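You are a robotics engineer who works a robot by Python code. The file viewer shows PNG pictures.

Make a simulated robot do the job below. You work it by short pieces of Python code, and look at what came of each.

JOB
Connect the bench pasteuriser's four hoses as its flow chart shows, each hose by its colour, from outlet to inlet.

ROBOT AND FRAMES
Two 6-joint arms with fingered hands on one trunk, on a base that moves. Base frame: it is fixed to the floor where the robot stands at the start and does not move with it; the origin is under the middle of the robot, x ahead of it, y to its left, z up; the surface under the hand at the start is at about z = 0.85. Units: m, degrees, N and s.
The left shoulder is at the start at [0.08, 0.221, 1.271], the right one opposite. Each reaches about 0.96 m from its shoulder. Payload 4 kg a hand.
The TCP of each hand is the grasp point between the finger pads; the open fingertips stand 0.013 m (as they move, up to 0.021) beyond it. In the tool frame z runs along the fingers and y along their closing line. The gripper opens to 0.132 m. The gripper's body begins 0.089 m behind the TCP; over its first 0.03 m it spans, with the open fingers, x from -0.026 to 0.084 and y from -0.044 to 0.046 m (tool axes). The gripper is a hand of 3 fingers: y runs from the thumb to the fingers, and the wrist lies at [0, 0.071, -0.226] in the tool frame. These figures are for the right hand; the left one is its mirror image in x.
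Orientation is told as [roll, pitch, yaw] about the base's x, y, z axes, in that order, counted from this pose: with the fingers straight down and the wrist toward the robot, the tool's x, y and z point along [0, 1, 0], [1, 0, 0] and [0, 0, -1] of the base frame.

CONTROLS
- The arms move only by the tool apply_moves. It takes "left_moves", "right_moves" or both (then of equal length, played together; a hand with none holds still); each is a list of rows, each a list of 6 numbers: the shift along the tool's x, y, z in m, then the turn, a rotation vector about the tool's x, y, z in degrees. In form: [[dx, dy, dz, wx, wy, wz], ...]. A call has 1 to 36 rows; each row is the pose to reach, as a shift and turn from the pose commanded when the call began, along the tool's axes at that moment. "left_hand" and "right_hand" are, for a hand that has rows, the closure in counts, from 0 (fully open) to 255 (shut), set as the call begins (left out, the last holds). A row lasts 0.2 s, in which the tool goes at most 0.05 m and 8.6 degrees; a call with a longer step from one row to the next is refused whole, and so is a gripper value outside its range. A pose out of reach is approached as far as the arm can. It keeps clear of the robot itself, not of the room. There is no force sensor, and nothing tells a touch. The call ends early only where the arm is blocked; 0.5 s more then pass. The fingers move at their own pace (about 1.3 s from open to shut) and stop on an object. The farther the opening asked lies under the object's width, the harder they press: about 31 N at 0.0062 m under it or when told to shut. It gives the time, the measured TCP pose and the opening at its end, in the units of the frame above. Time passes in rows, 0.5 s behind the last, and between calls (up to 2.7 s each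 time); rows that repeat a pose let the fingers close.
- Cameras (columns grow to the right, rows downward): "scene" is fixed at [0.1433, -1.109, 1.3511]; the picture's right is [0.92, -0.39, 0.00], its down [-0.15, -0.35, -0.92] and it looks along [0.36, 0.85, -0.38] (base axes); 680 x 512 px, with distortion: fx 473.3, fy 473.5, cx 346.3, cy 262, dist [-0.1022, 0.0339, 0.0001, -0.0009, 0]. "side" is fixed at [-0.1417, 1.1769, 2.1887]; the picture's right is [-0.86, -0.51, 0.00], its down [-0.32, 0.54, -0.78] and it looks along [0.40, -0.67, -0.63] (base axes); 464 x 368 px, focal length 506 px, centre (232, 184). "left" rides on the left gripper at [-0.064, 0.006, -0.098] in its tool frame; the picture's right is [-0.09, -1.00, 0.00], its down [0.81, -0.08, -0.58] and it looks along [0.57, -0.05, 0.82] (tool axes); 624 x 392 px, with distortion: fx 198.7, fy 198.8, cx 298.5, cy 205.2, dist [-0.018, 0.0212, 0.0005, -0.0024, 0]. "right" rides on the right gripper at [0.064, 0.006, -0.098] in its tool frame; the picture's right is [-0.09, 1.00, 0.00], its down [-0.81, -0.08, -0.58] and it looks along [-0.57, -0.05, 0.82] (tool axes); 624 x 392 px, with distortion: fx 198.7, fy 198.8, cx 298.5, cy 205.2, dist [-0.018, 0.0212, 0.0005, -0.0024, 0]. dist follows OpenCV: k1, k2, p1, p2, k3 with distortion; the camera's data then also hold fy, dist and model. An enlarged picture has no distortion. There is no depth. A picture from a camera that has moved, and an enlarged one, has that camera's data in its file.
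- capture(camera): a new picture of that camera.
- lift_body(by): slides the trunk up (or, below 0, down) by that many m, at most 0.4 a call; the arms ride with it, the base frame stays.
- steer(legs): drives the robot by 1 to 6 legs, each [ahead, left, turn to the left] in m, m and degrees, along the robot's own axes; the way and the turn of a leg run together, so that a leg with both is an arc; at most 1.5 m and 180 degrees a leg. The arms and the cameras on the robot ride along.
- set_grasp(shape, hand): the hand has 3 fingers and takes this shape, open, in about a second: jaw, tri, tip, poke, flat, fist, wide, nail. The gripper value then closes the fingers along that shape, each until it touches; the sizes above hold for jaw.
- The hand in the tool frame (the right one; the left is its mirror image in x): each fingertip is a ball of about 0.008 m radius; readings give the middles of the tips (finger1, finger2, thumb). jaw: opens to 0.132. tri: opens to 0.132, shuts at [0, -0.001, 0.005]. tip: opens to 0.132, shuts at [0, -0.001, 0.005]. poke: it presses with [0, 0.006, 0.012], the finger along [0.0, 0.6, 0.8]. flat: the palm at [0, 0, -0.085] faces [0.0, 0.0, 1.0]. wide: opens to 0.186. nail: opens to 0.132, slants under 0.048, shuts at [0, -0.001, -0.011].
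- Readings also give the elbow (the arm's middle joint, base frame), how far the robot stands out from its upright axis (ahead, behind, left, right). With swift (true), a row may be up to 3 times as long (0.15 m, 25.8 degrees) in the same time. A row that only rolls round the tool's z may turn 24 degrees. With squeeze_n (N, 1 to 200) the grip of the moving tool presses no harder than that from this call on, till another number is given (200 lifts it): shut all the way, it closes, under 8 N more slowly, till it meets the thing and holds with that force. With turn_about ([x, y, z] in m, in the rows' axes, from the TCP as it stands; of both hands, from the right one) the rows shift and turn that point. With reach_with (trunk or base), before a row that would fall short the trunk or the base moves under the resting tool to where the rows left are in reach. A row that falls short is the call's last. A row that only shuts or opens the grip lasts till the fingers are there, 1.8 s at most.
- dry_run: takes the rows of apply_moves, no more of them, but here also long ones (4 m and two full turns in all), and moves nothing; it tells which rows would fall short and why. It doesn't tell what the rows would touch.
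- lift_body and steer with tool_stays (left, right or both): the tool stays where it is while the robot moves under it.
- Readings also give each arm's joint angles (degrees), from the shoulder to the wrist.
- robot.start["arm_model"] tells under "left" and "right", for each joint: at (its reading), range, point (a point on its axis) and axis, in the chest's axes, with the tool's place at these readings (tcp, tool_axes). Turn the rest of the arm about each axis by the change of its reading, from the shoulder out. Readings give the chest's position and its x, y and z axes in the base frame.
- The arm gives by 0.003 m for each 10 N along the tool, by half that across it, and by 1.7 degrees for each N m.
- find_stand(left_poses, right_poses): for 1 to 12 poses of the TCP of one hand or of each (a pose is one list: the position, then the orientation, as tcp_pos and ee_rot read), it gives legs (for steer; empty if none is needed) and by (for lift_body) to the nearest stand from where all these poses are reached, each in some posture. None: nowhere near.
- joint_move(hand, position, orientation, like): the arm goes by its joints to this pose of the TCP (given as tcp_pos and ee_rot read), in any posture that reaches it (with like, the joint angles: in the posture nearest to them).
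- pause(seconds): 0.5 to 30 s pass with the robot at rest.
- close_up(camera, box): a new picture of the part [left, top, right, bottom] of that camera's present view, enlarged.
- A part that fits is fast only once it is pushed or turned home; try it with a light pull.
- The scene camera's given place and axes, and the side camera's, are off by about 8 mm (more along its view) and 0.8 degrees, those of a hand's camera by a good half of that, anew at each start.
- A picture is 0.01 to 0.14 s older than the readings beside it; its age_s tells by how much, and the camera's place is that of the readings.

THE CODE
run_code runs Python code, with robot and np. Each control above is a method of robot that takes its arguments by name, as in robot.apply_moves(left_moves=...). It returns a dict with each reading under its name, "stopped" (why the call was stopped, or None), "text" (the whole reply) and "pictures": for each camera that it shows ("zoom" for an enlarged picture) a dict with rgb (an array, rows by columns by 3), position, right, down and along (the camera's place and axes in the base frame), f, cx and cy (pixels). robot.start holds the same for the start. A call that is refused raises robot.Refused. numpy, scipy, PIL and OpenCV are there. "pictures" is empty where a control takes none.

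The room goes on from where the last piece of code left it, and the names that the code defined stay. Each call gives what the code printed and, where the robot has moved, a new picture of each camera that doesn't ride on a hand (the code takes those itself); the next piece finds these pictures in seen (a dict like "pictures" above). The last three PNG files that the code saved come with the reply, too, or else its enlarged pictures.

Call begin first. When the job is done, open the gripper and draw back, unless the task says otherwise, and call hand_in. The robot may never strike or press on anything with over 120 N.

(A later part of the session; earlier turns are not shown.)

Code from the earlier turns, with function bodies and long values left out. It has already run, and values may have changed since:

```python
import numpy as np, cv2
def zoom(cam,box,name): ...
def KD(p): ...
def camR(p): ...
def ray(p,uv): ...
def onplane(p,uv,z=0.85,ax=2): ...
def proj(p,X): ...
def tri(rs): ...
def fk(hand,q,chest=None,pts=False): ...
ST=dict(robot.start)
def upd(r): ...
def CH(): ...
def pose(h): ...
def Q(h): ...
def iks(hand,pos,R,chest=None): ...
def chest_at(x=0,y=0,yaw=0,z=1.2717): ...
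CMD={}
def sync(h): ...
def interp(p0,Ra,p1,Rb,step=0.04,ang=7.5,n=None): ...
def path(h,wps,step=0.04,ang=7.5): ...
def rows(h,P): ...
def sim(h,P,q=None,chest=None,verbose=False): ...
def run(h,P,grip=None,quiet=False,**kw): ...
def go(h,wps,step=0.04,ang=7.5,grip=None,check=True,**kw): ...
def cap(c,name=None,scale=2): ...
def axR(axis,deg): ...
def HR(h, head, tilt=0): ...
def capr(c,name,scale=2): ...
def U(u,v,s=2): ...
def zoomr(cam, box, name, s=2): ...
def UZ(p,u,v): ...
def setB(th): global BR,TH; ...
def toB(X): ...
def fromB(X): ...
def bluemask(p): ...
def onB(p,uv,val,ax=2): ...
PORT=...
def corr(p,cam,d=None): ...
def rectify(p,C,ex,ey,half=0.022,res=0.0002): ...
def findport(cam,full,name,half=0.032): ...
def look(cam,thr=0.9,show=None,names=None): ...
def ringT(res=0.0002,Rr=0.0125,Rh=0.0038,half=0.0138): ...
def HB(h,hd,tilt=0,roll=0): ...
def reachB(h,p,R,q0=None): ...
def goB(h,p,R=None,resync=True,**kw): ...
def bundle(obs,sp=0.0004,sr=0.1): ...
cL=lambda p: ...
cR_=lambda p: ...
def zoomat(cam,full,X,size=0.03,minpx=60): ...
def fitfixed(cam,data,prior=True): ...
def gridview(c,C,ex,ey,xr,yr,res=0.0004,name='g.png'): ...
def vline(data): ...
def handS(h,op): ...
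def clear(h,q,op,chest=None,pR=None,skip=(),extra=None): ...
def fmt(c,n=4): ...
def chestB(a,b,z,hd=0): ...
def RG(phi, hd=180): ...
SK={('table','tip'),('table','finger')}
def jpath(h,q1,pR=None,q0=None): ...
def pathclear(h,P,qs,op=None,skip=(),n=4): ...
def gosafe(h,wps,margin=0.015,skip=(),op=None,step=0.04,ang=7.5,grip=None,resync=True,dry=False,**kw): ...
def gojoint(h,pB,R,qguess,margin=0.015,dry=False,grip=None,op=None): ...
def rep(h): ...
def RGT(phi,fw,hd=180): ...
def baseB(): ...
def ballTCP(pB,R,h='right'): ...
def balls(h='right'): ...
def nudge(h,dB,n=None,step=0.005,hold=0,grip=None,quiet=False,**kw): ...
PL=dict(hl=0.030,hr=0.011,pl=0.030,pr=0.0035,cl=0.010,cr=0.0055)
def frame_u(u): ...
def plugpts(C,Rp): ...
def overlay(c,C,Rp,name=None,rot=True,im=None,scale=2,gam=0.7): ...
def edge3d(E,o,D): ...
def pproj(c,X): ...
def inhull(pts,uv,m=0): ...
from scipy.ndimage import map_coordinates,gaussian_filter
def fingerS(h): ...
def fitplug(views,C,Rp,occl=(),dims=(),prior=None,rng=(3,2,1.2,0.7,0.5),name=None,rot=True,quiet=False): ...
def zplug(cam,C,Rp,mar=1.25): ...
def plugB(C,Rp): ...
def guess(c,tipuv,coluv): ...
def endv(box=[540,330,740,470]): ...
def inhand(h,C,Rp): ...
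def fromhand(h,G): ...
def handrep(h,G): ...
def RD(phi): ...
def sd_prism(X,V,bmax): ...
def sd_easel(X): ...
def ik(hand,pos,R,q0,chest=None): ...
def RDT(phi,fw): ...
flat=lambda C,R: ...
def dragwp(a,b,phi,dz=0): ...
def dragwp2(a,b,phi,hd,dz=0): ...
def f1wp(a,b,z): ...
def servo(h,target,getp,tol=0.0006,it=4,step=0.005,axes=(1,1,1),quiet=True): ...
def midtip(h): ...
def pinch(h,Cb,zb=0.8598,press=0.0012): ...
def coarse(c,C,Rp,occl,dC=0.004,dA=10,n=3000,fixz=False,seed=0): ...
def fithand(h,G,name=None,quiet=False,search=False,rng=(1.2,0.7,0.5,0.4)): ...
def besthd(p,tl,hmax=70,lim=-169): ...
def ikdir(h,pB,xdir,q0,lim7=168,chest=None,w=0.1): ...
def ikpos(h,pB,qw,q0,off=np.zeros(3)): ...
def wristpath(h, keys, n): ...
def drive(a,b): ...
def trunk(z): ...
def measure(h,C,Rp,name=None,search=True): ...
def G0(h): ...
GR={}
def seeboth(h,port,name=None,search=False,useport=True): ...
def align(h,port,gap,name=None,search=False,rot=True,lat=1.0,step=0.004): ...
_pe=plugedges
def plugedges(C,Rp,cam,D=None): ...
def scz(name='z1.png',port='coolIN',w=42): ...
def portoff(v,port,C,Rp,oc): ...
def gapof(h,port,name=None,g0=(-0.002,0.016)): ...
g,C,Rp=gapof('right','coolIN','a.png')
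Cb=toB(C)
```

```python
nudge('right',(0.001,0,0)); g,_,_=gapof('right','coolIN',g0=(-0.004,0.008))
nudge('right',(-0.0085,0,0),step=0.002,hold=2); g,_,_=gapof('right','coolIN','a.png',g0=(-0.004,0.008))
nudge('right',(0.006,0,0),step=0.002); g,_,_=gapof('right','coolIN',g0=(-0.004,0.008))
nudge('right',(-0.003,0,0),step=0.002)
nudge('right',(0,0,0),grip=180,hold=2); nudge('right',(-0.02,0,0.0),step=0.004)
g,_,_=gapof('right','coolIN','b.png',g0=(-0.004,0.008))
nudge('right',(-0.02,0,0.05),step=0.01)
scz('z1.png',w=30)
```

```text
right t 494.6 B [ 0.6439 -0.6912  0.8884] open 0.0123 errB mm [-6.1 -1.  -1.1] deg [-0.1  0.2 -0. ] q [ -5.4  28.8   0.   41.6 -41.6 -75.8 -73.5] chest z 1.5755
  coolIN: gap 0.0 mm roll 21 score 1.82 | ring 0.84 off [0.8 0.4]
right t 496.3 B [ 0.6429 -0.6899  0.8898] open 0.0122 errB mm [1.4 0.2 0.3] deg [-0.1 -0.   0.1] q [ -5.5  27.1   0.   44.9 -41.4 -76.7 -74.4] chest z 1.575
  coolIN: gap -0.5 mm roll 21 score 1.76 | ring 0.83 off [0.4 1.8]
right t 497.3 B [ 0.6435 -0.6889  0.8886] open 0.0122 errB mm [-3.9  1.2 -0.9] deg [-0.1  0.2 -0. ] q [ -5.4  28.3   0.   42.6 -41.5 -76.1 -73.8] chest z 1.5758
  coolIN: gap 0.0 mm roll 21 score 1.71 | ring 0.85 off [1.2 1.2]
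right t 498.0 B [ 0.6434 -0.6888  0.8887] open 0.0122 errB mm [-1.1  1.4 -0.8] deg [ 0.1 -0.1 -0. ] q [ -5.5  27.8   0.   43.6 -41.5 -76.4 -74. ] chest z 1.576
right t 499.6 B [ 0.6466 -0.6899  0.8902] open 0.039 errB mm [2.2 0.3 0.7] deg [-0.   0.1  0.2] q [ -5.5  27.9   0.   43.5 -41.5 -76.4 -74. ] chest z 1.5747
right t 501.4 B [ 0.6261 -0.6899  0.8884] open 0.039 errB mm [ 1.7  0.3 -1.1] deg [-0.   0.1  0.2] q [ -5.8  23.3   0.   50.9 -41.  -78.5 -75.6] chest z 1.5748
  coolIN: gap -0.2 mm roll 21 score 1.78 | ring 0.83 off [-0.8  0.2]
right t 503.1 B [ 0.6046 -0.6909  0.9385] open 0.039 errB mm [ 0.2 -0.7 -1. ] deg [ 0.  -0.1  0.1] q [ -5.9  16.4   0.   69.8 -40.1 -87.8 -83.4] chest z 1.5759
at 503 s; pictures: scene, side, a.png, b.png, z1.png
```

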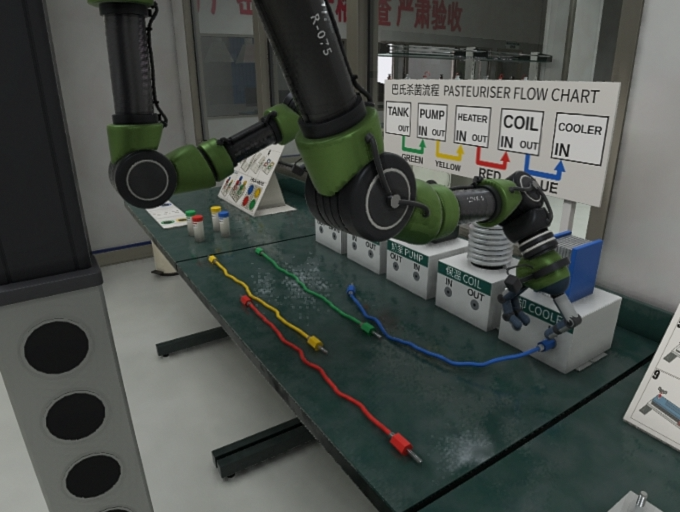

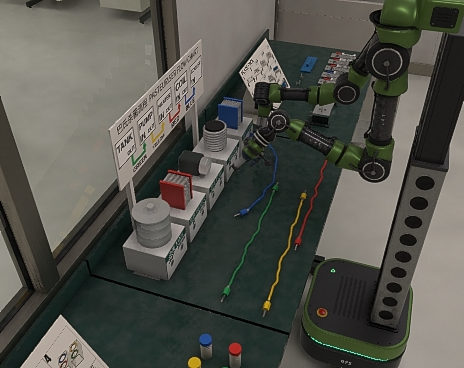

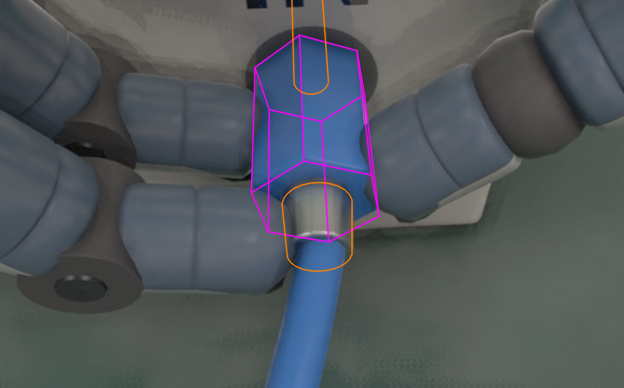

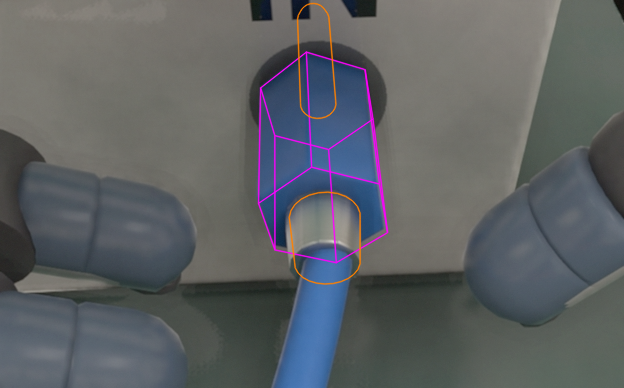

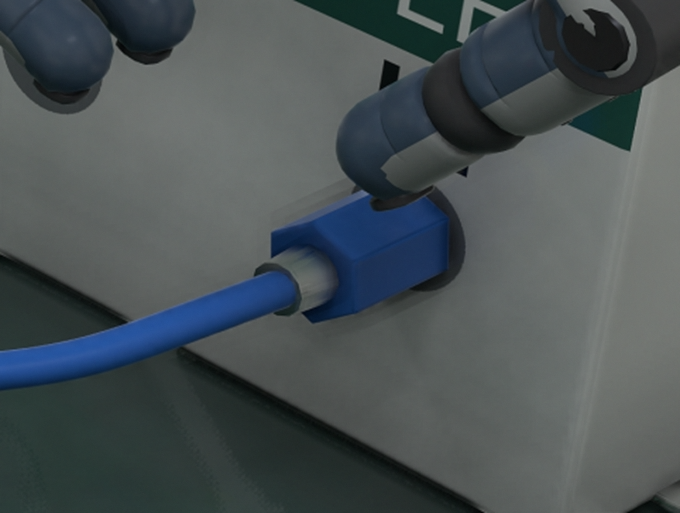

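```python
pS=zoom('scene',[150,150,560,460],'a.png'); pL=capr('left','b.png'); pR=capr('right','c.png')
rep('left');rep('right');print(baseB())
```

```text
left t 503.1 B [ 0.5365 -0.2052  1.087 ] open 0.037 errB mm [ 2.4  1.4 -2.3] deg [-0.   0.1 -0. ] q [   0.1   -9.5    0.   121.6  -27.1  -74.4 -107.9] chest z 1.5759
right t 503.1 B [ 0.6046 -0.6909  0.9385] open 0.039 errB mm [ 0.2 -0.7 -1. ] deg [ 0.  -0.1  0.1] q [ -5.9  16.4   0.   69.8 -40.1 -87.8 -83.4] chest z 1.5759
(array([ 0.0316, -0.4505]), 0.5999999999999996)
at 503 s; pictures: a.png, b.png, c.png
```

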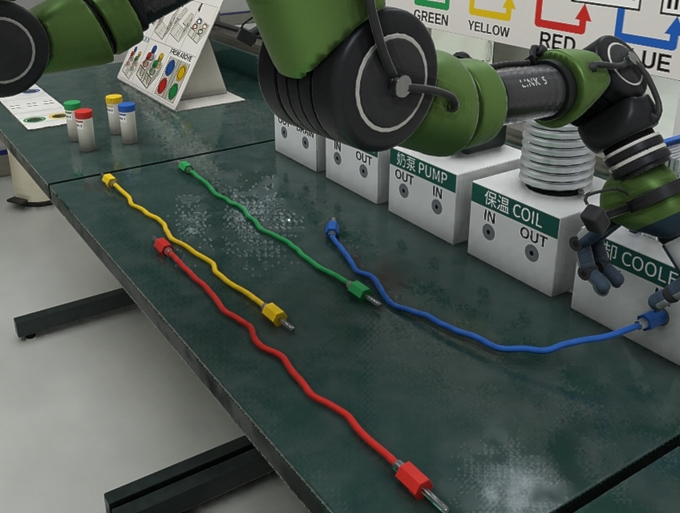

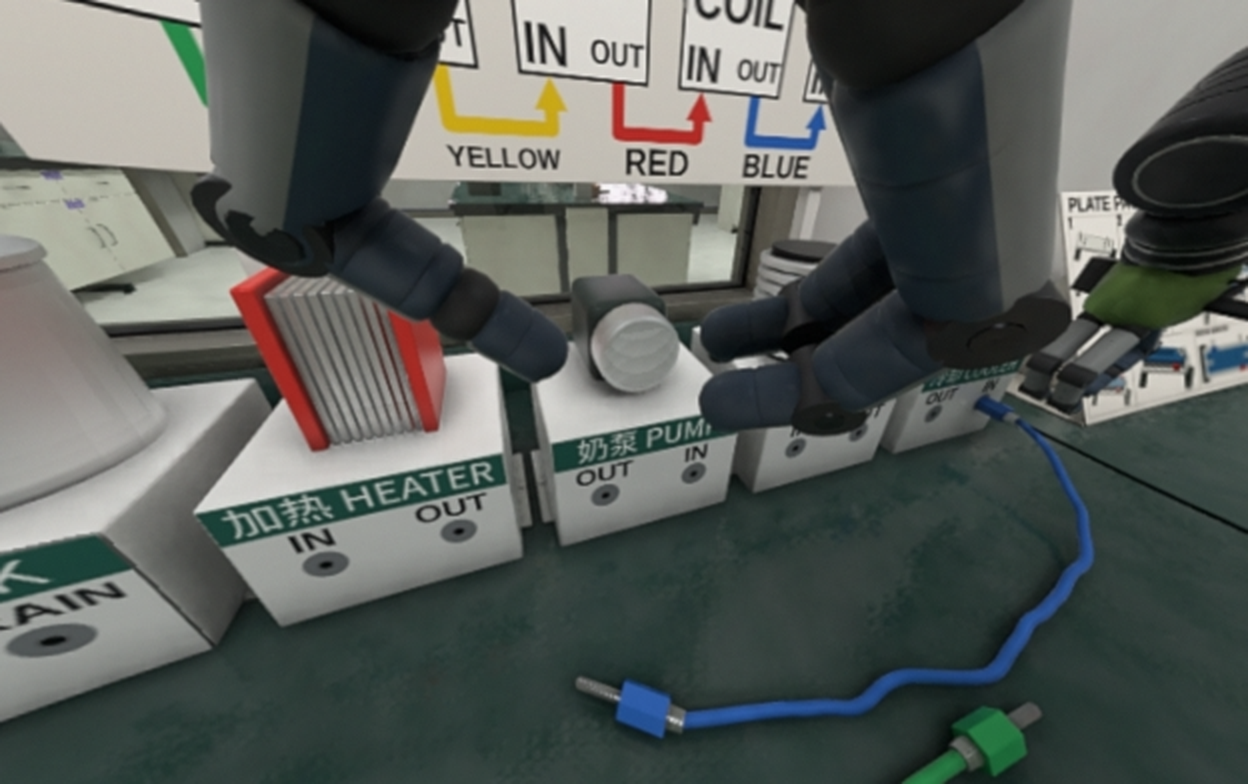

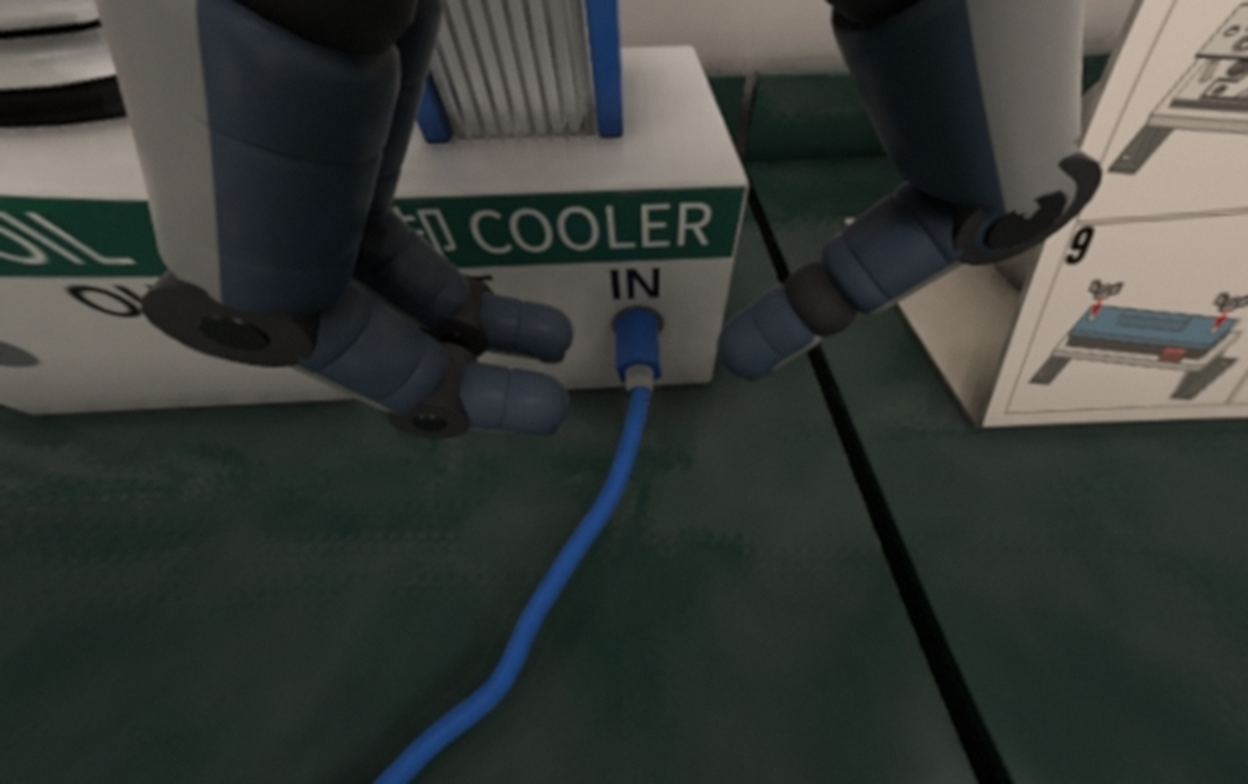

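```python
c=corr(pL,'left')
C,Rp=guess(c,U(578,682),U(684,719)); print(plugB(C,Rp))
C,Rp=measure('left',C,Rp,'a.png')
Cb=toB(C); u=toB(Rp[:,0]); hd=np.degrees(np.arctan2(u[1],u[0])); print(Cb,hd)
for h in('left','right'):
    print(h,[np.round(q) for q in iks(h,fromB((Cb[0],Cb[1],0.87)),HB(h,hd,2))])
    print(h,[np.round(q) for q in iks(h,fromB((0.645,-0.4988,0.889)),HB(h,0,0))])
```

```text
C [ 0.5372 -0.217   0.859 ] head 54.4 pitch 0.0 roll 0.0
fit n [97] rms 0.085 sd mm [0.08 0.03 0.22] deg [0.22 0.29 0.11] {}
C [ 0.5372 -0.2157  0.8595] head 53.4 pitch 0.9 roll -0.4
[ 0.5372 -0.2157  0.8595] 53.409734276436254
left [array([  -4.,   21.,    0.,   51.,  -23., -105.,  -31.]), array([ -4.,  21.,   0.,  51., 157., 105., 149.])]
left []
right []
right []
at 503 s; pictures: a.png
```

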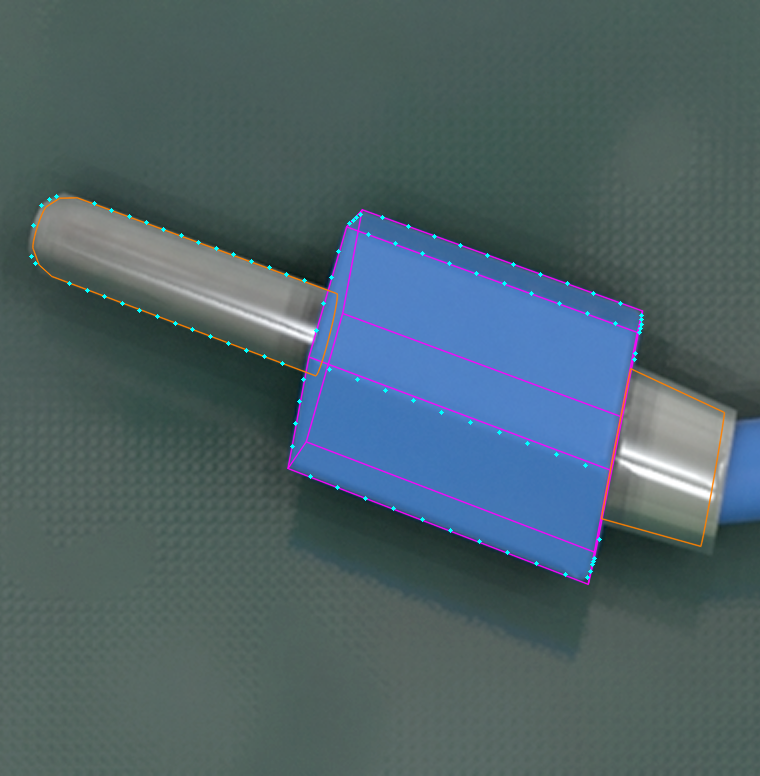

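```python
LO=np.array([-107,-66,-1,2,-164,-115,-172.]);HI=np.array([107,124,1,147,164,115,172.])
def marg(h,pB,hd,ch):
    sgn=1 if h=='left' else -1
    best=(-99,None)
    R=HB(h,hd,0)
    for q0 in ([0,20,0,70,-25,-100,-90],):
        q,e=ik(h,fromB(pB),R,q0,ch)
        if e<1e-3:
            m=np.minimum(q-LO,HI-q); m[2]=99; m[3]=min(m[3],q[3]-25)
            if m.min()>best[0]: best=(m.min(),q)
    return best
tasks={'blueL':((0.537,-0.216),53,'coilOUT'),'greenL':((0.469,0.19),90,'tankOUT'),'greenR':((0.46,-0.40),-90,'pumpIN'),'yelR':((0.337,-0.388),-90,'pumpOUT'),'yelL':((0.318,0.193),90,'heatIN'),'redL':((0.297,-0.126),90,'heatOUT'),'redR':((0.33,-0.65),-70,'coilIN')}
import time; t0=time.time()
stands=[(0.032,-0.45),(0.12,-0.42),(0.12,-0.3),(0.12,-0.13),(0.032,-0.13),(-0.04,0.05),(-0.04,0.25)]
for n,(xy,hd,port) in tasks.items():
    for h in('left','right'):
        out=[]
        for st in stands:
            mp=max((marg(h,(xy[0],xy[1],0.85),hd,chestB(*st,z))[0],z) for z in(1.35,1.45,1.52,1.575))
            mi=max((marg(h,(0.645,toB(PORT[port])[1],0.889),0,chestB(*st,z))[0],z) for z in(1.25,1.35,1.45,1.52,1.575))
            if min(mp[0],mi[0])>2: out.append('%s pick %d@%.2f ins %d@%.2f'%(st,mp[0],mp[1],mi[0],mi[1]))
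        print(n,h,out)
print(time.time()-t0)
```

```text
blueL left ['(0.032, -0.45) pick 14@1.57 ins 2@1.45', '(0.12, -0.42) pick 5@1.57 ins 10@1.52']
blueL right ['(0.032, -0.45) pick 21@1.35 ins 10@1.45', '(0.12, -0.42) pick 23@1.45 ins 20@1.57', '(0.12, -0.3) pick 32@1.52 ins 26@1.57', '(0.12, -0.13) pick 49@1.57 ins 39@1.57', '(0.032, -0.13) pick 46@1.52 ins 29@1.52', '(-0.04, 0.05) pick 40@1.52 ins 25@1.25']
greenL left ['(0.032, -0.45) pick 9@1.45 ins 35@1.35', '(0.12, -0.42) pick 12@1.52 ins 40@1.45', '(0.12, -0.3) pick 11@1.57 ins 39@1.52', '(0.032, -0.13) pick 4@1.57 ins 30@1.52', '(-0.04, 0.05) pick 6@1.57 ins 8@1.35']
greenL right ['(-0.04, 0.25) pick 30@1.57 ins 8@1.35']
greenR left ['(0.032, -0.45) pick 39@1.57 ins 23@1.52', '(0.12, -0.42) pick 53@1.57 ins 21@1.57', '(0.12, -0.3) pick 47@1.52 ins 10@1.52']
greenR right ['(0.12, -0.42) pick 8@1.57 ins 3@1.45', '(0.12, -0.3) pick 2@1.57 ins 15@1.57', '(0.032, -0.13) pick 2@1.57 ins 24@1.52', '(-0.04, 0.05) pick 6@1.52 ins 20@1.35']
yelR left ['(0.032, -0.45) pick 45@1.57 ins 26@1.52', '(0.12, -0.42) pick 35@1.52 ins 25@1.57', '(0.12, -0.3) pick 28@1.52 ins 20@1.57', '(0.12, -0.13) pick 24@1.45 ins 2@1.45']
yelR right ['(0.12, -0.3) pick 6@1.57 ins 13@1.52', '(0.12, -0.13) pick 2@1.57 ins 21@1.57', '(-0.04, 0.05) pick 7@1.57 ins 20@1.45', '(-0.04, 0.25) pick 6@1.52 ins 28@1.35']
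yelL left ['(0.032, -0.45) pick 15@1.52 ins 30@1.45', '(0.12, -0.42) pick 23@1.57 ins 39@1.57', '(0.12, -0.3) pick 15@1.57 ins 30@1.57', '(0.12, -0.13) pick 6@1.57 ins 21@1.57', '(0.032, -0.13) pick 2@1.57 ins 15@1.52']
yelL right ['(0.12, -0.13) pick 21@1.45 ins 4@1.52', '(-0.04, 0.05) pick 46@1.52 ins 8@1.35', '(-0.04, 0.25) pick 48@1.57 ins 20@1.45']
redL left ['(0.032, -0.45) pick 2@1.57 ins 30@1.52', '(0.12, -0.42) pick 6@1.57 ins 34@1.57', '(0.12, -0.3) pick 5@1.57 ins 25@1.57', '(0.12, -0.13) pick 14@1.57 ins 15@1.57', '(0.032, -0.13) pick 8@1.57 ins 11@1.45']
redL right ['(0.12, -0.13) pick 23@1.45 ins 10@1.52', '(0.032, -0.13) pick 43@1.52 ins 12@1.45', '(-0.04, 0.05) pick 16@1.57 ins 13@1.45']
redR left ['(0.032, -0.45) pick 31@1.52 ins 11@1.45', '(0.12, -0.42) pick 24@1.52 ins 13@1.57', '(0.12, -0.3) pick 10@1.45 ins 3@1.45']
redR right ['(0.12, -0.42) pick 4@1.57 ins 12@1.57', '(0.12, -0.3) pick 14@1.57 ins 22@1.57', '(0.12, -0.13) pick 26@1.57 ins 33@1.57', '(0.032, -0.13) pick 21@1.57 ins 30@1.52', '(-0.04, 0.05) pick 20@1.45 ins 29@1.35']
67.77334785461426
at 503 s; pictures: none, as the robot has not moved
```

```python
r=gosafe('right',[((0.58,-0.69,1.0),None),((0.45,-0.62,1.04),HB('right',20,2))]); assert r and not r['stopped']
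r=gosafe('left',[((0.42,-0.10,1.10),HB('left',0,10))]); assert r and not r['stopped']
drive(0.032,-0.33); drive(0.12,-0.33); trunk(1.50); rep('left'); rep('right')
```

```text
plan right 6 rows ik 0.0 jump 9 end [ -21.   -7.    0.  115.  -41. -102.  -99.] cooler/finger:54 cooler/tip:55 coolerT/palm:82 coolerT/finger:86
right t 504.9 B [ 0.4513 -0.6189  1.0406] open 0.039 errB mm [1.3 1.1 0.6] deg [ 0.1 -0.1 -0.1] q [ -20.6   -7.4    0.   115.5  -41.2 -102.8  -99.7] chest z 1.5752
plan left 4 rows ik 0.0 jump 6 end [  12.  -12.    0.  129.  -37.  -96. -110.] pumpT/tip:158 pumpT/finger:163 heaterT/finger:172 heaterT/tip:175
left t 506.3 B [ 0.4182 -0.1021  1.1005] open 0.037 errB mm [-1.8 -2.1  0.5] deg [-0.4 -0.2 -0.2] q [  12.2  -13.1    0.   130.4  -36.6  -95.9 -110. ] chest z 1.5752
drive None (array([ 0.0318, -0.3361]), 0.5)
drive None (array([ 0.1207, -0.3248]), 0.1999999999999993)
trunk None 1.4991
left t 512.3 B [0.5078 0.0231 1.0261] open 0.037 errB mm [0. 0. 0.] deg [0. 0. 0.] q [  12.   -13.     0.   130.3  -37.   -96.1 -110. ] chest z 1.4991
right t 512.3 B [ 0.5381 -0.4943  0.9678] open 0.039 errB mm [0. 0. 0.] deg [0. 0. 0.] q [ -20.5   -7.5    0.   115.6  -41.1 -102.9  -99.7] chest z 1.4991
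at 512 s; pictures: scene, side
```

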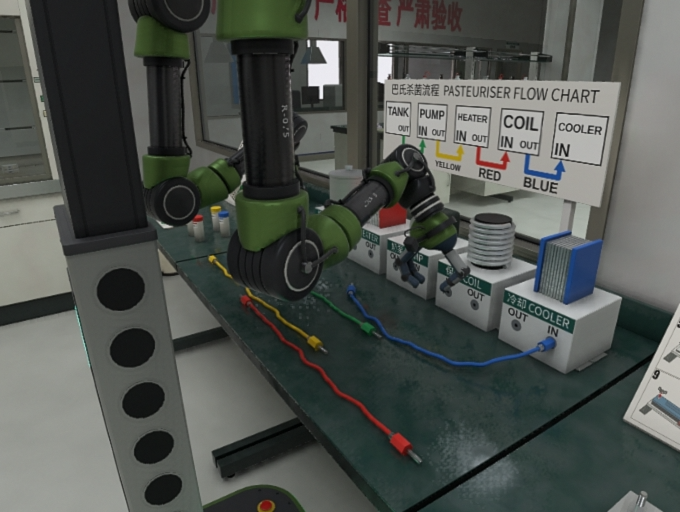

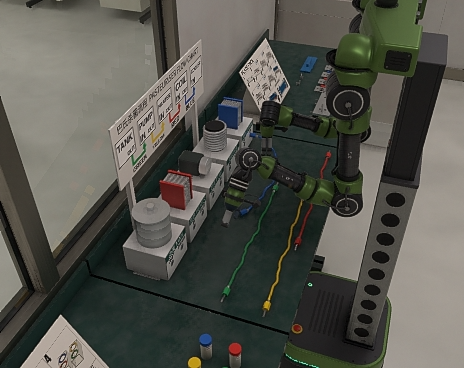

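```python
r=gosafe('left',[((0.48,0.2,1.06),HB('left',20,10))]); assert r and not r['stopped']
h='right'
r=gosafe(h,[((0.53,-0.25,0.95),HB(h,53.4,2)),((0.5372,-0.2157,0.895),None)],skip=SK,grip=187); assert r and not r['stopped']
C,Rp=measure(h,C,Rp,'a.png'); capr(h,'b.png');
```

```text
plan left 5 rows ik 0.0 jump 6 end [  39.    2.    0.  122.  -34.  -97. -119.] tank/tip:153 tubes/finger:154 tank/finger:155 tankT/tip:155
left t 514.6 B [0.4794 0.2001 1.0588] open 0.037 errB mm [-0.6  0.1 -1.2] deg [ 0.1 -0.2  0.1] q [  39.6    0.8    0.   122.6  -34.3  -97.2 -118.6] chest z 1.5003
plan right 9 rows ik 0.0 jump 8 end [-53.  12.   0.  80. -40. -90. -91.] pump/finger:78 pumpT/finger:86 pumpT/palm:92 pump/palm:93
right t 517.7 B [ 0.5374 -0.2147  0.8971] open 0.0351 errB mm [0.2 1.  2.1] deg [0.  0.2 0.1] q [-52.8  11.9   0.   81.5 -39.8 -91.  -91. ] chest z 1.5011
fit n [99] rms 0.101 sd mm [0.05 0.08 0.17] deg [0.31 0.17 0.07] {}
C [ 0.5385 -0.2158  0.8598] head 53.2 pitch 1.3 roll -0.9
at 518 s; pictures: scene, side, a.png, b.png
```

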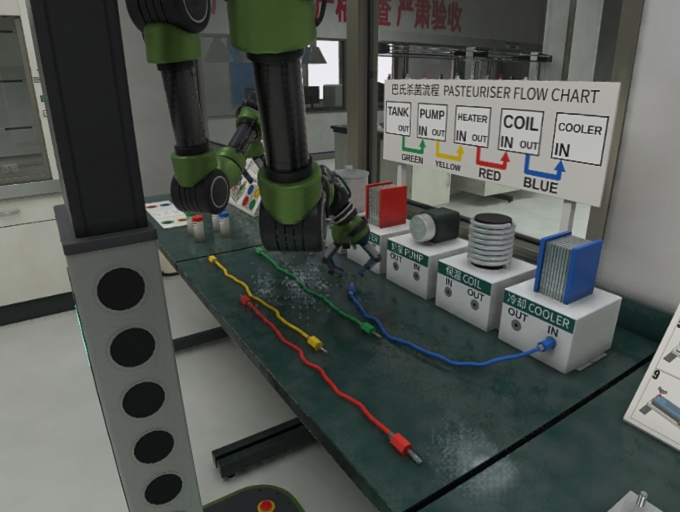

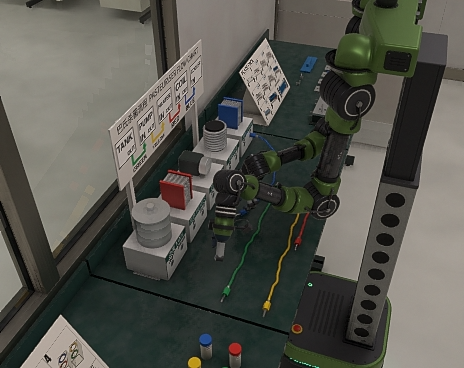

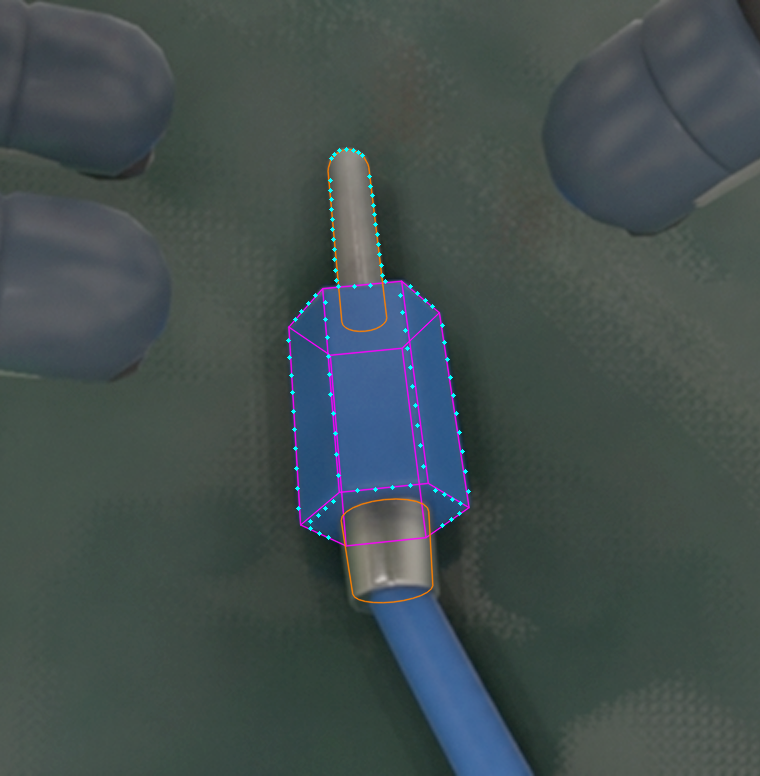

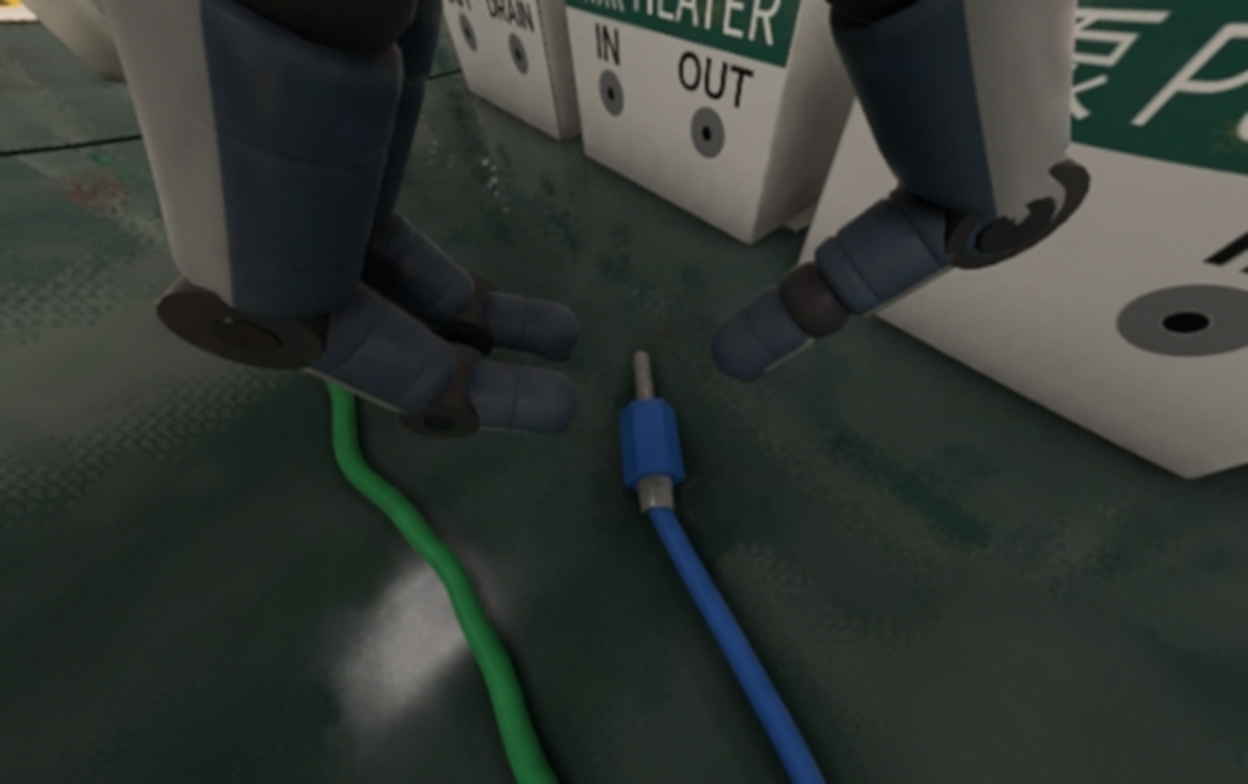

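```python
def pick(h,C,name='a.png'):
    sync(h); pinch(h,toB(C),press=0.002)
    nudge(h,(0,0,0.02),step=0.007,quiet=True); nudge(h,(0,0,0),grip=255,squeeze_n=14,hold=3)
    return fithand(h,G0(h),name,search=True)
G=pick(h,C); capr(h,'b.png');
```

```text
down [0.8591 0.8601 0.8609] [-0.0001 -0.      0.0005]
shut 0.0191 [0.8597 0.8601 0.8622]
right t 525.0 B [ 0.5383 -0.2153  0.8671] open 0.0171 errB mm [ 0.9 -1.6 -2.8] deg [-0.1 -0.1 -0.1] q [-52.7  12.5   0.   75.7 -39.9 -86.9 -87.8] chest z 1.5011
fit n [69] rms 0.08 sd mm [0.07 0.12 0.16] deg [0.27 0.16 0.07] {}
C [ 0.5388 -0.2161  0.8791] head 52.9 pitch -0.8 roll 3.1 inhand mm [ -0.1  -0.9 -12. ] yaw -0.5 pitch-up -2.7
at 525 s; pictures: scene, side, a.png, b.png
```

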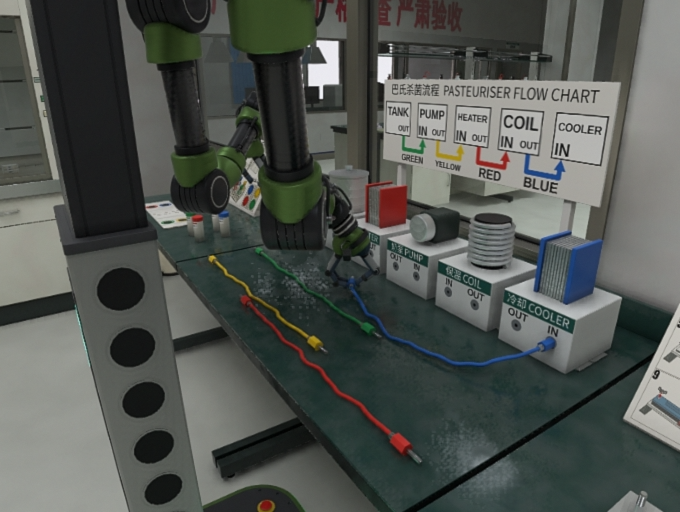

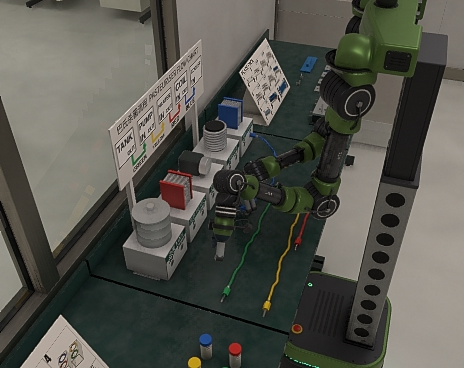

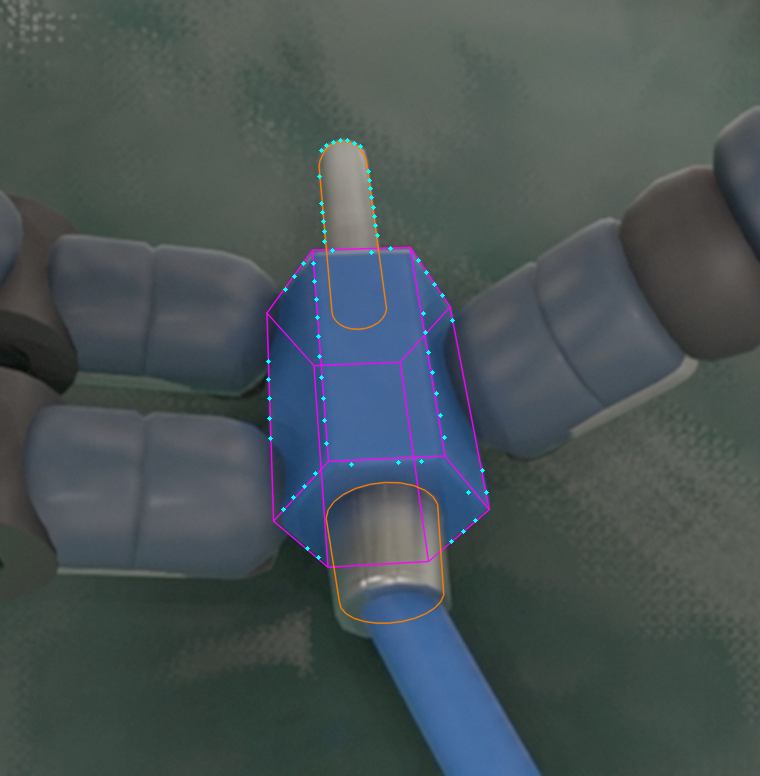

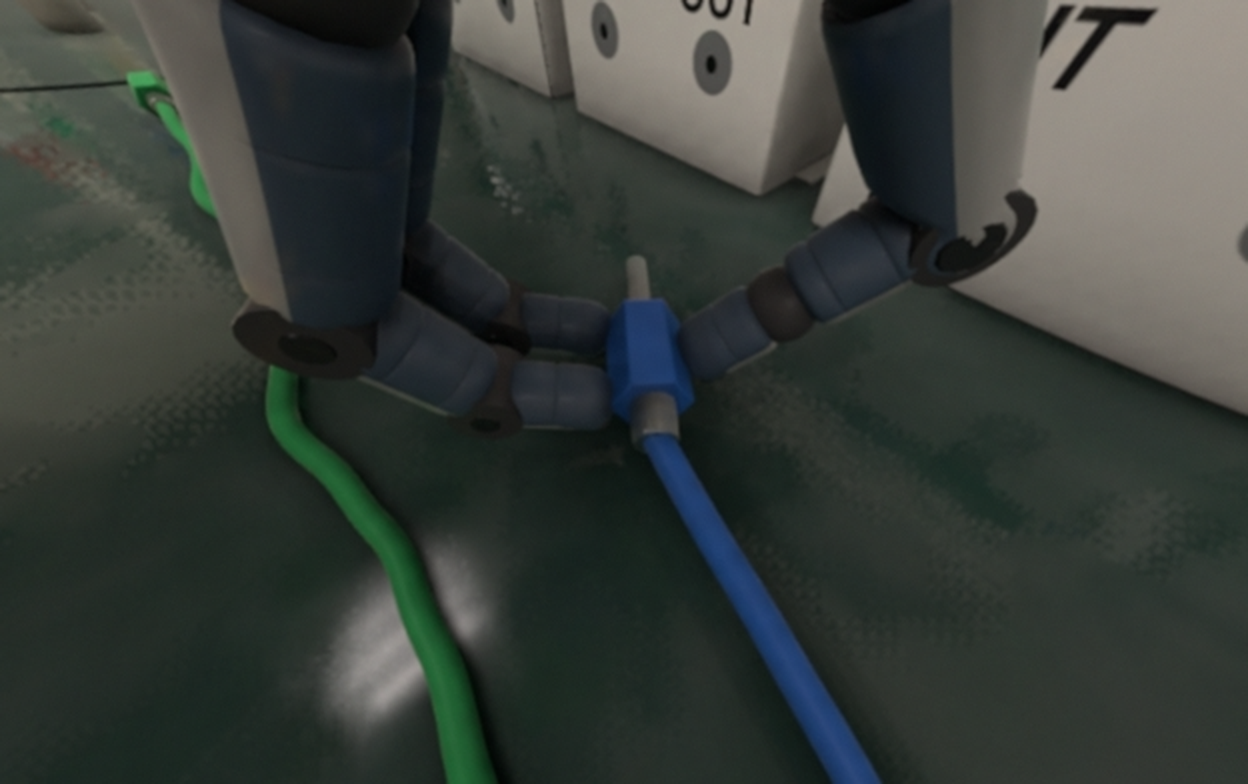

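```python
r=gosafe(h,[((0.555,-0.25,0.93),HB(h,45,0)),((0.59,-0.39,0.96),HB(h,20,0))],skip=SK,step=0.01,ang=4); assert r and not r['stopped']
G=fithand(h,G,search=True); zoom('scene',[150,150,600,490],'a.png'); capr(h,'b.png');
```

```text
plan right 23 rows ik 0.0 jump 2 end [ -31.    8.    0.   97.  -42. -109.  -91.] coil/finger:53 pump/finger:60 coil/tip:62 pumpT/palm:63
right t 530.1 B [ 0.5916 -0.3888  0.9597] open 0.0172 errB mm [ 1.6  1.2 -0.3] deg [-0.  -0.2  0.1] q [ -31.3    7.6    0.    97.8  -41.9 -109.   -91.2] chest z 1.4997
fit n [74] rms 0.093 sd mm [0.2  0.1  0.24] deg [0.28 0.16 0.08] {}
C [ 0.5906 -0.3904  0.973 ] head 19.6 pitch -1.6 roll 5.1 inhand mm [  1.4  -1.2 -13.3] yaw -0.5 pitch-up -1.8
at 530 s; pictures: scene, side, a.png, b.png
```

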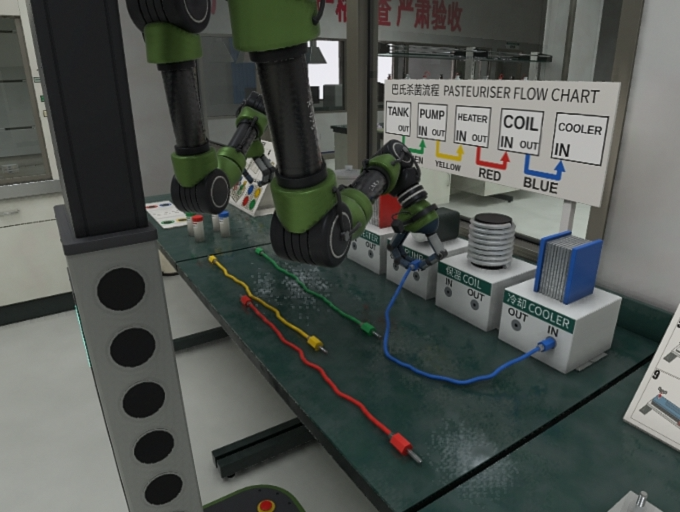

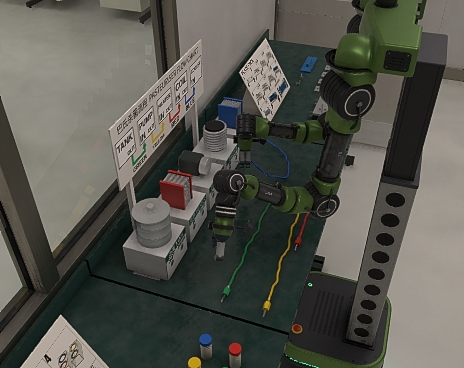

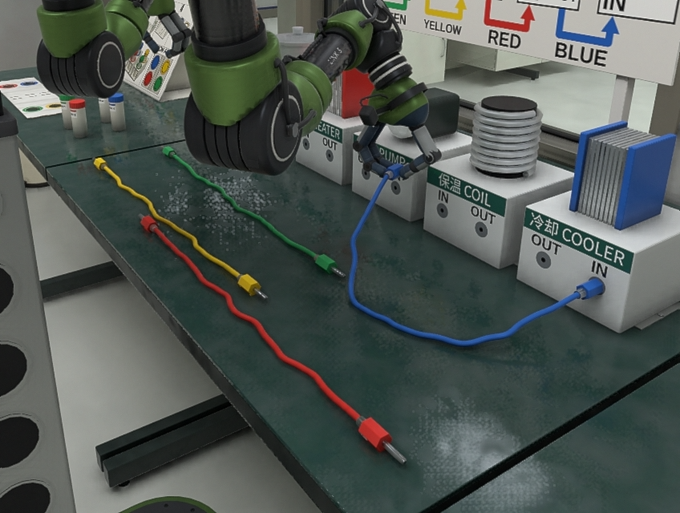

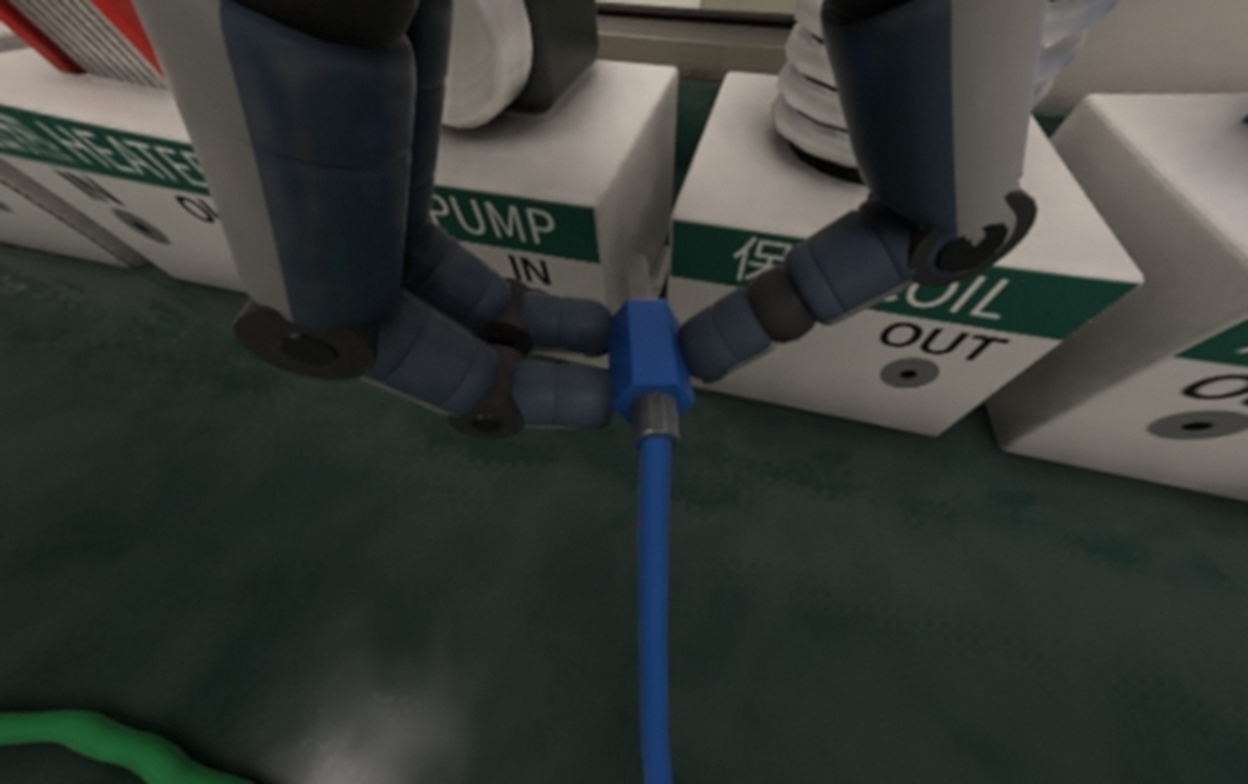

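```python
port='coilOUT'
r=gosafe(h,[((0.592,-0.46,0.925),HB(h,8,0)),((0.592,-0.4988,0.889),HB(h,0,0))],skip=SK,step=0.008,ang=4); assert r and not r['stopped']
GR[h]=fithand(h,G,search=True); sync(h)
align(h,port,0.014); align(h,port,0.006); align(h,port,0.004); seeboth(h,port,'a.png'); scz('b.png',port); rep(h)
```

```text
plan right 17 rows ik 0.0 jump 1 end [ -16.    4.    0.   90.  -39. -104.  -79.] coil/palm:51 coil/finger:51 coil/tip:54 coilT/wrist:54
right t 534.1 B [ 0.5904 -0.5003  0.8896] open 0.0171 errB mm [-1.6 -1.5  0.6] deg [-0.   0.1  0.1] q [ -16.4    3.7    0.    90.7  -39.2 -104.   -79.9] chest z 1.4997
fit n [71] rms 0.084 sd mm [0.23 0.04 0.24] deg [0.27 0.22 0.09] {}
C [ 0.59   -0.5014  0.9021] head -0.5 pitch -2.2 roll 6.2 inhand mm [  0.4  -1.1 -12.5] yaw -0.6 pitch-up -2.1
fit n [71] rms 0.093 sd mm [0.15 0.03 0.18] deg [0.27 0.18 0.08] {}
  port 0.91 off [-0.4  0. ] | tip-port mm [-32.5  -2.9  -1.8] yaw -0.8 pitch -3.3 | inhand mm [ -0.4  -1.1 -12.1] yaw -0.9 pitch-up -3.2
fit n [74] rms 0.092 sd mm [0.27 0.04 0.25] deg [0.28 0.17 0.08] {}
  port 0.91 off [-0.8  1.4] | tip-port mm [-15.    1.4  -0.4] yaw 0.1 pitch 0.6 | inhand mm [  0.5  -1.5 -13.7] yaw -0.5 pitch-up -2.4
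fit n [74] rms 0.089 sd mm [0.22 0.03 0.22] deg [0.26 0.15 0.07] {}
  port 0.92 off [-0.4  0.2] | tip-port mm [-7.1 -0.6  1.1] yaw 0.1 pitch -0.5 | inhand mm [  1.8  -1.2 -12.2] yaw -0.5 pitch-up -2.9
fit n [73] rms 0.078 sd mm [0.22 0.03 0.22] deg [0.26 0.15 0.07] {}
  port 0.89 off [ 0.8 -0.8] | tip-port mm [-4.9  0.5  0.9] yaw -0.1 pitch 0.1 | inhand mm [  1.8  -0.5 -12.7] yaw -0.7 pitch-up -2.8
right t 537.4 B [ 0.6209 -0.4969  0.8884] open 0.0171 errB mm [-0.7  1.9  0.2] deg [ 0.1  0.2 -0.1] q [ -16.     6.5    0.    86.9  -39.7 -100.5  -78.1] chest z 1.4997
at 537 s; pictures: scene, side, a.png, b.png
```

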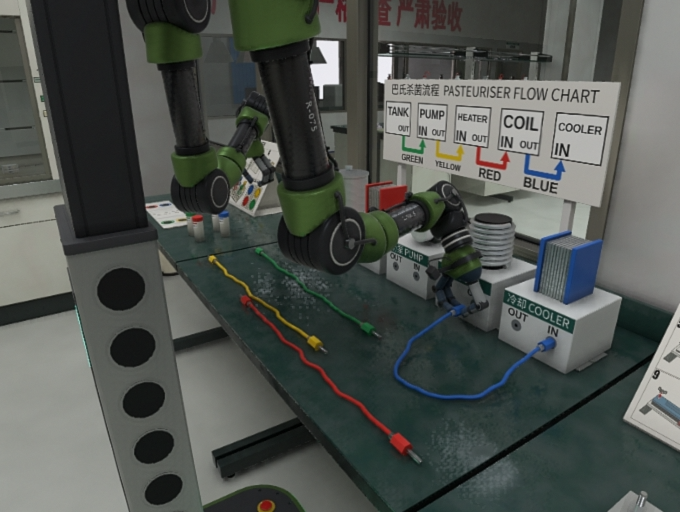

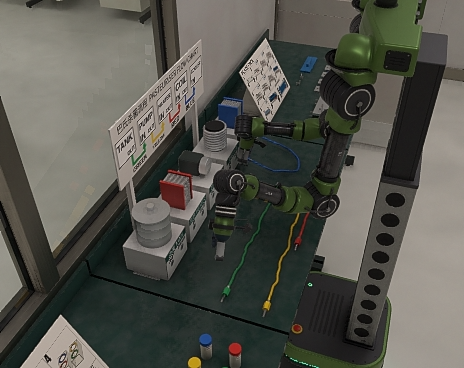

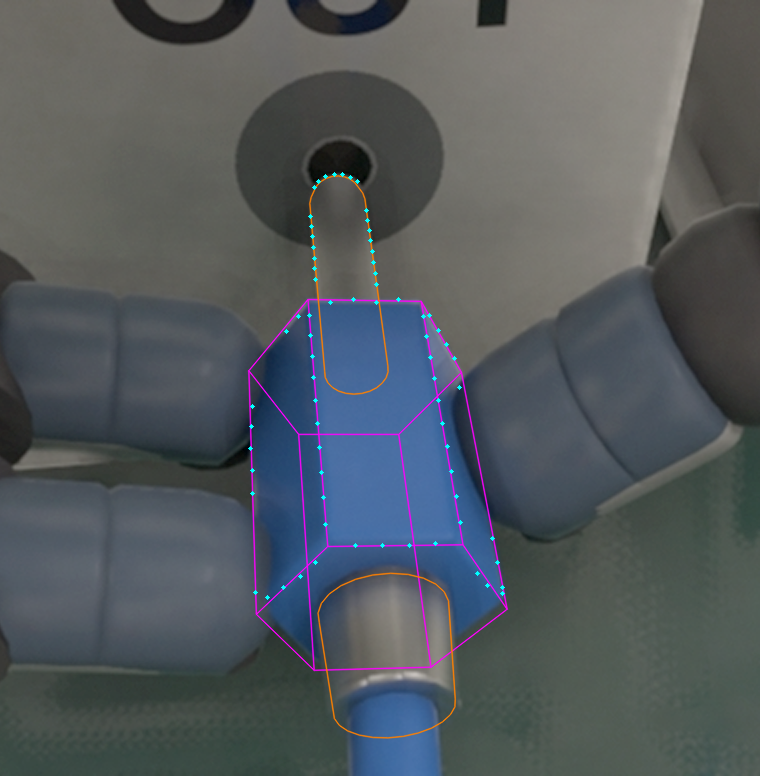

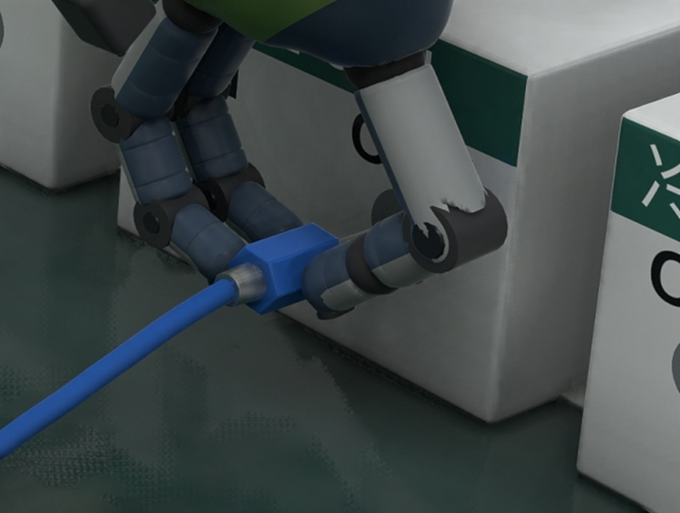

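```python
nudge(h,(0.002,-0.0004,-0.0002),step=0.0015)
for i in range(3):
    r=nudge(h,(0.003,0,0),step=0.0015)
    lag=toB(CMD[h][0]-pose(h)[0])[0]
    if lag>0.005 or r['stopped']: break
seeboth(h,port,'a.png');
```

```text
right t 538.1 B [ 0.6232 -0.4974  0.8878] open 0.0171 errB mm [-0.4  1.8 -0.2] deg [ 0.1  0.1 -0.1] q [ -16.     6.8    0.    86.5  -39.7 -100.4  -78. ] chest z 1.4997
right t 539.1 B [ 0.6268 -0.4978  0.8882] open 0.017 errB mm [0.2 1.4 0.2] deg [ 0.1  0.1 -0. ] q [ -15.8    7.3    0.    85.9  -39.7 -100.2  -78.1] chest z 1.4997
right t 540.3 B [ 0.6298 -0.4997  0.8878] open 0.017 errB mm [ 0.2 -0.5 -0.2] deg [ 0.1  0.1 -0. ] q [-15.6   7.8   0.   85.3 -39.7 -99.9 -78.1] chest z 1.4997
right t 541.4 B [ 0.6329 -0.4983  0.8879] open 0.0169 errB mm [ 0.3  0.9 -0.1] deg [ 0.   0.2 -0.1] q [-15.5   8.3   0.   84.6 -39.7 -99.7 -78.1] chest z 1.4997
fit n [60] rms 0.08 sd mm [0.19 0.04 0.18] deg [0.27 0.27 0.1 ] {}
  port 0.90 off [-1.4  0.6] | tip-port mm [8.6 0.2 1.2] yaw 0.1 pitch 3.2 | inhand mm [  0.3  -1.9 -12.5] yaw -0.5 pitch-up 0.3
at 541 s; pictures: scene, side, a.png
```

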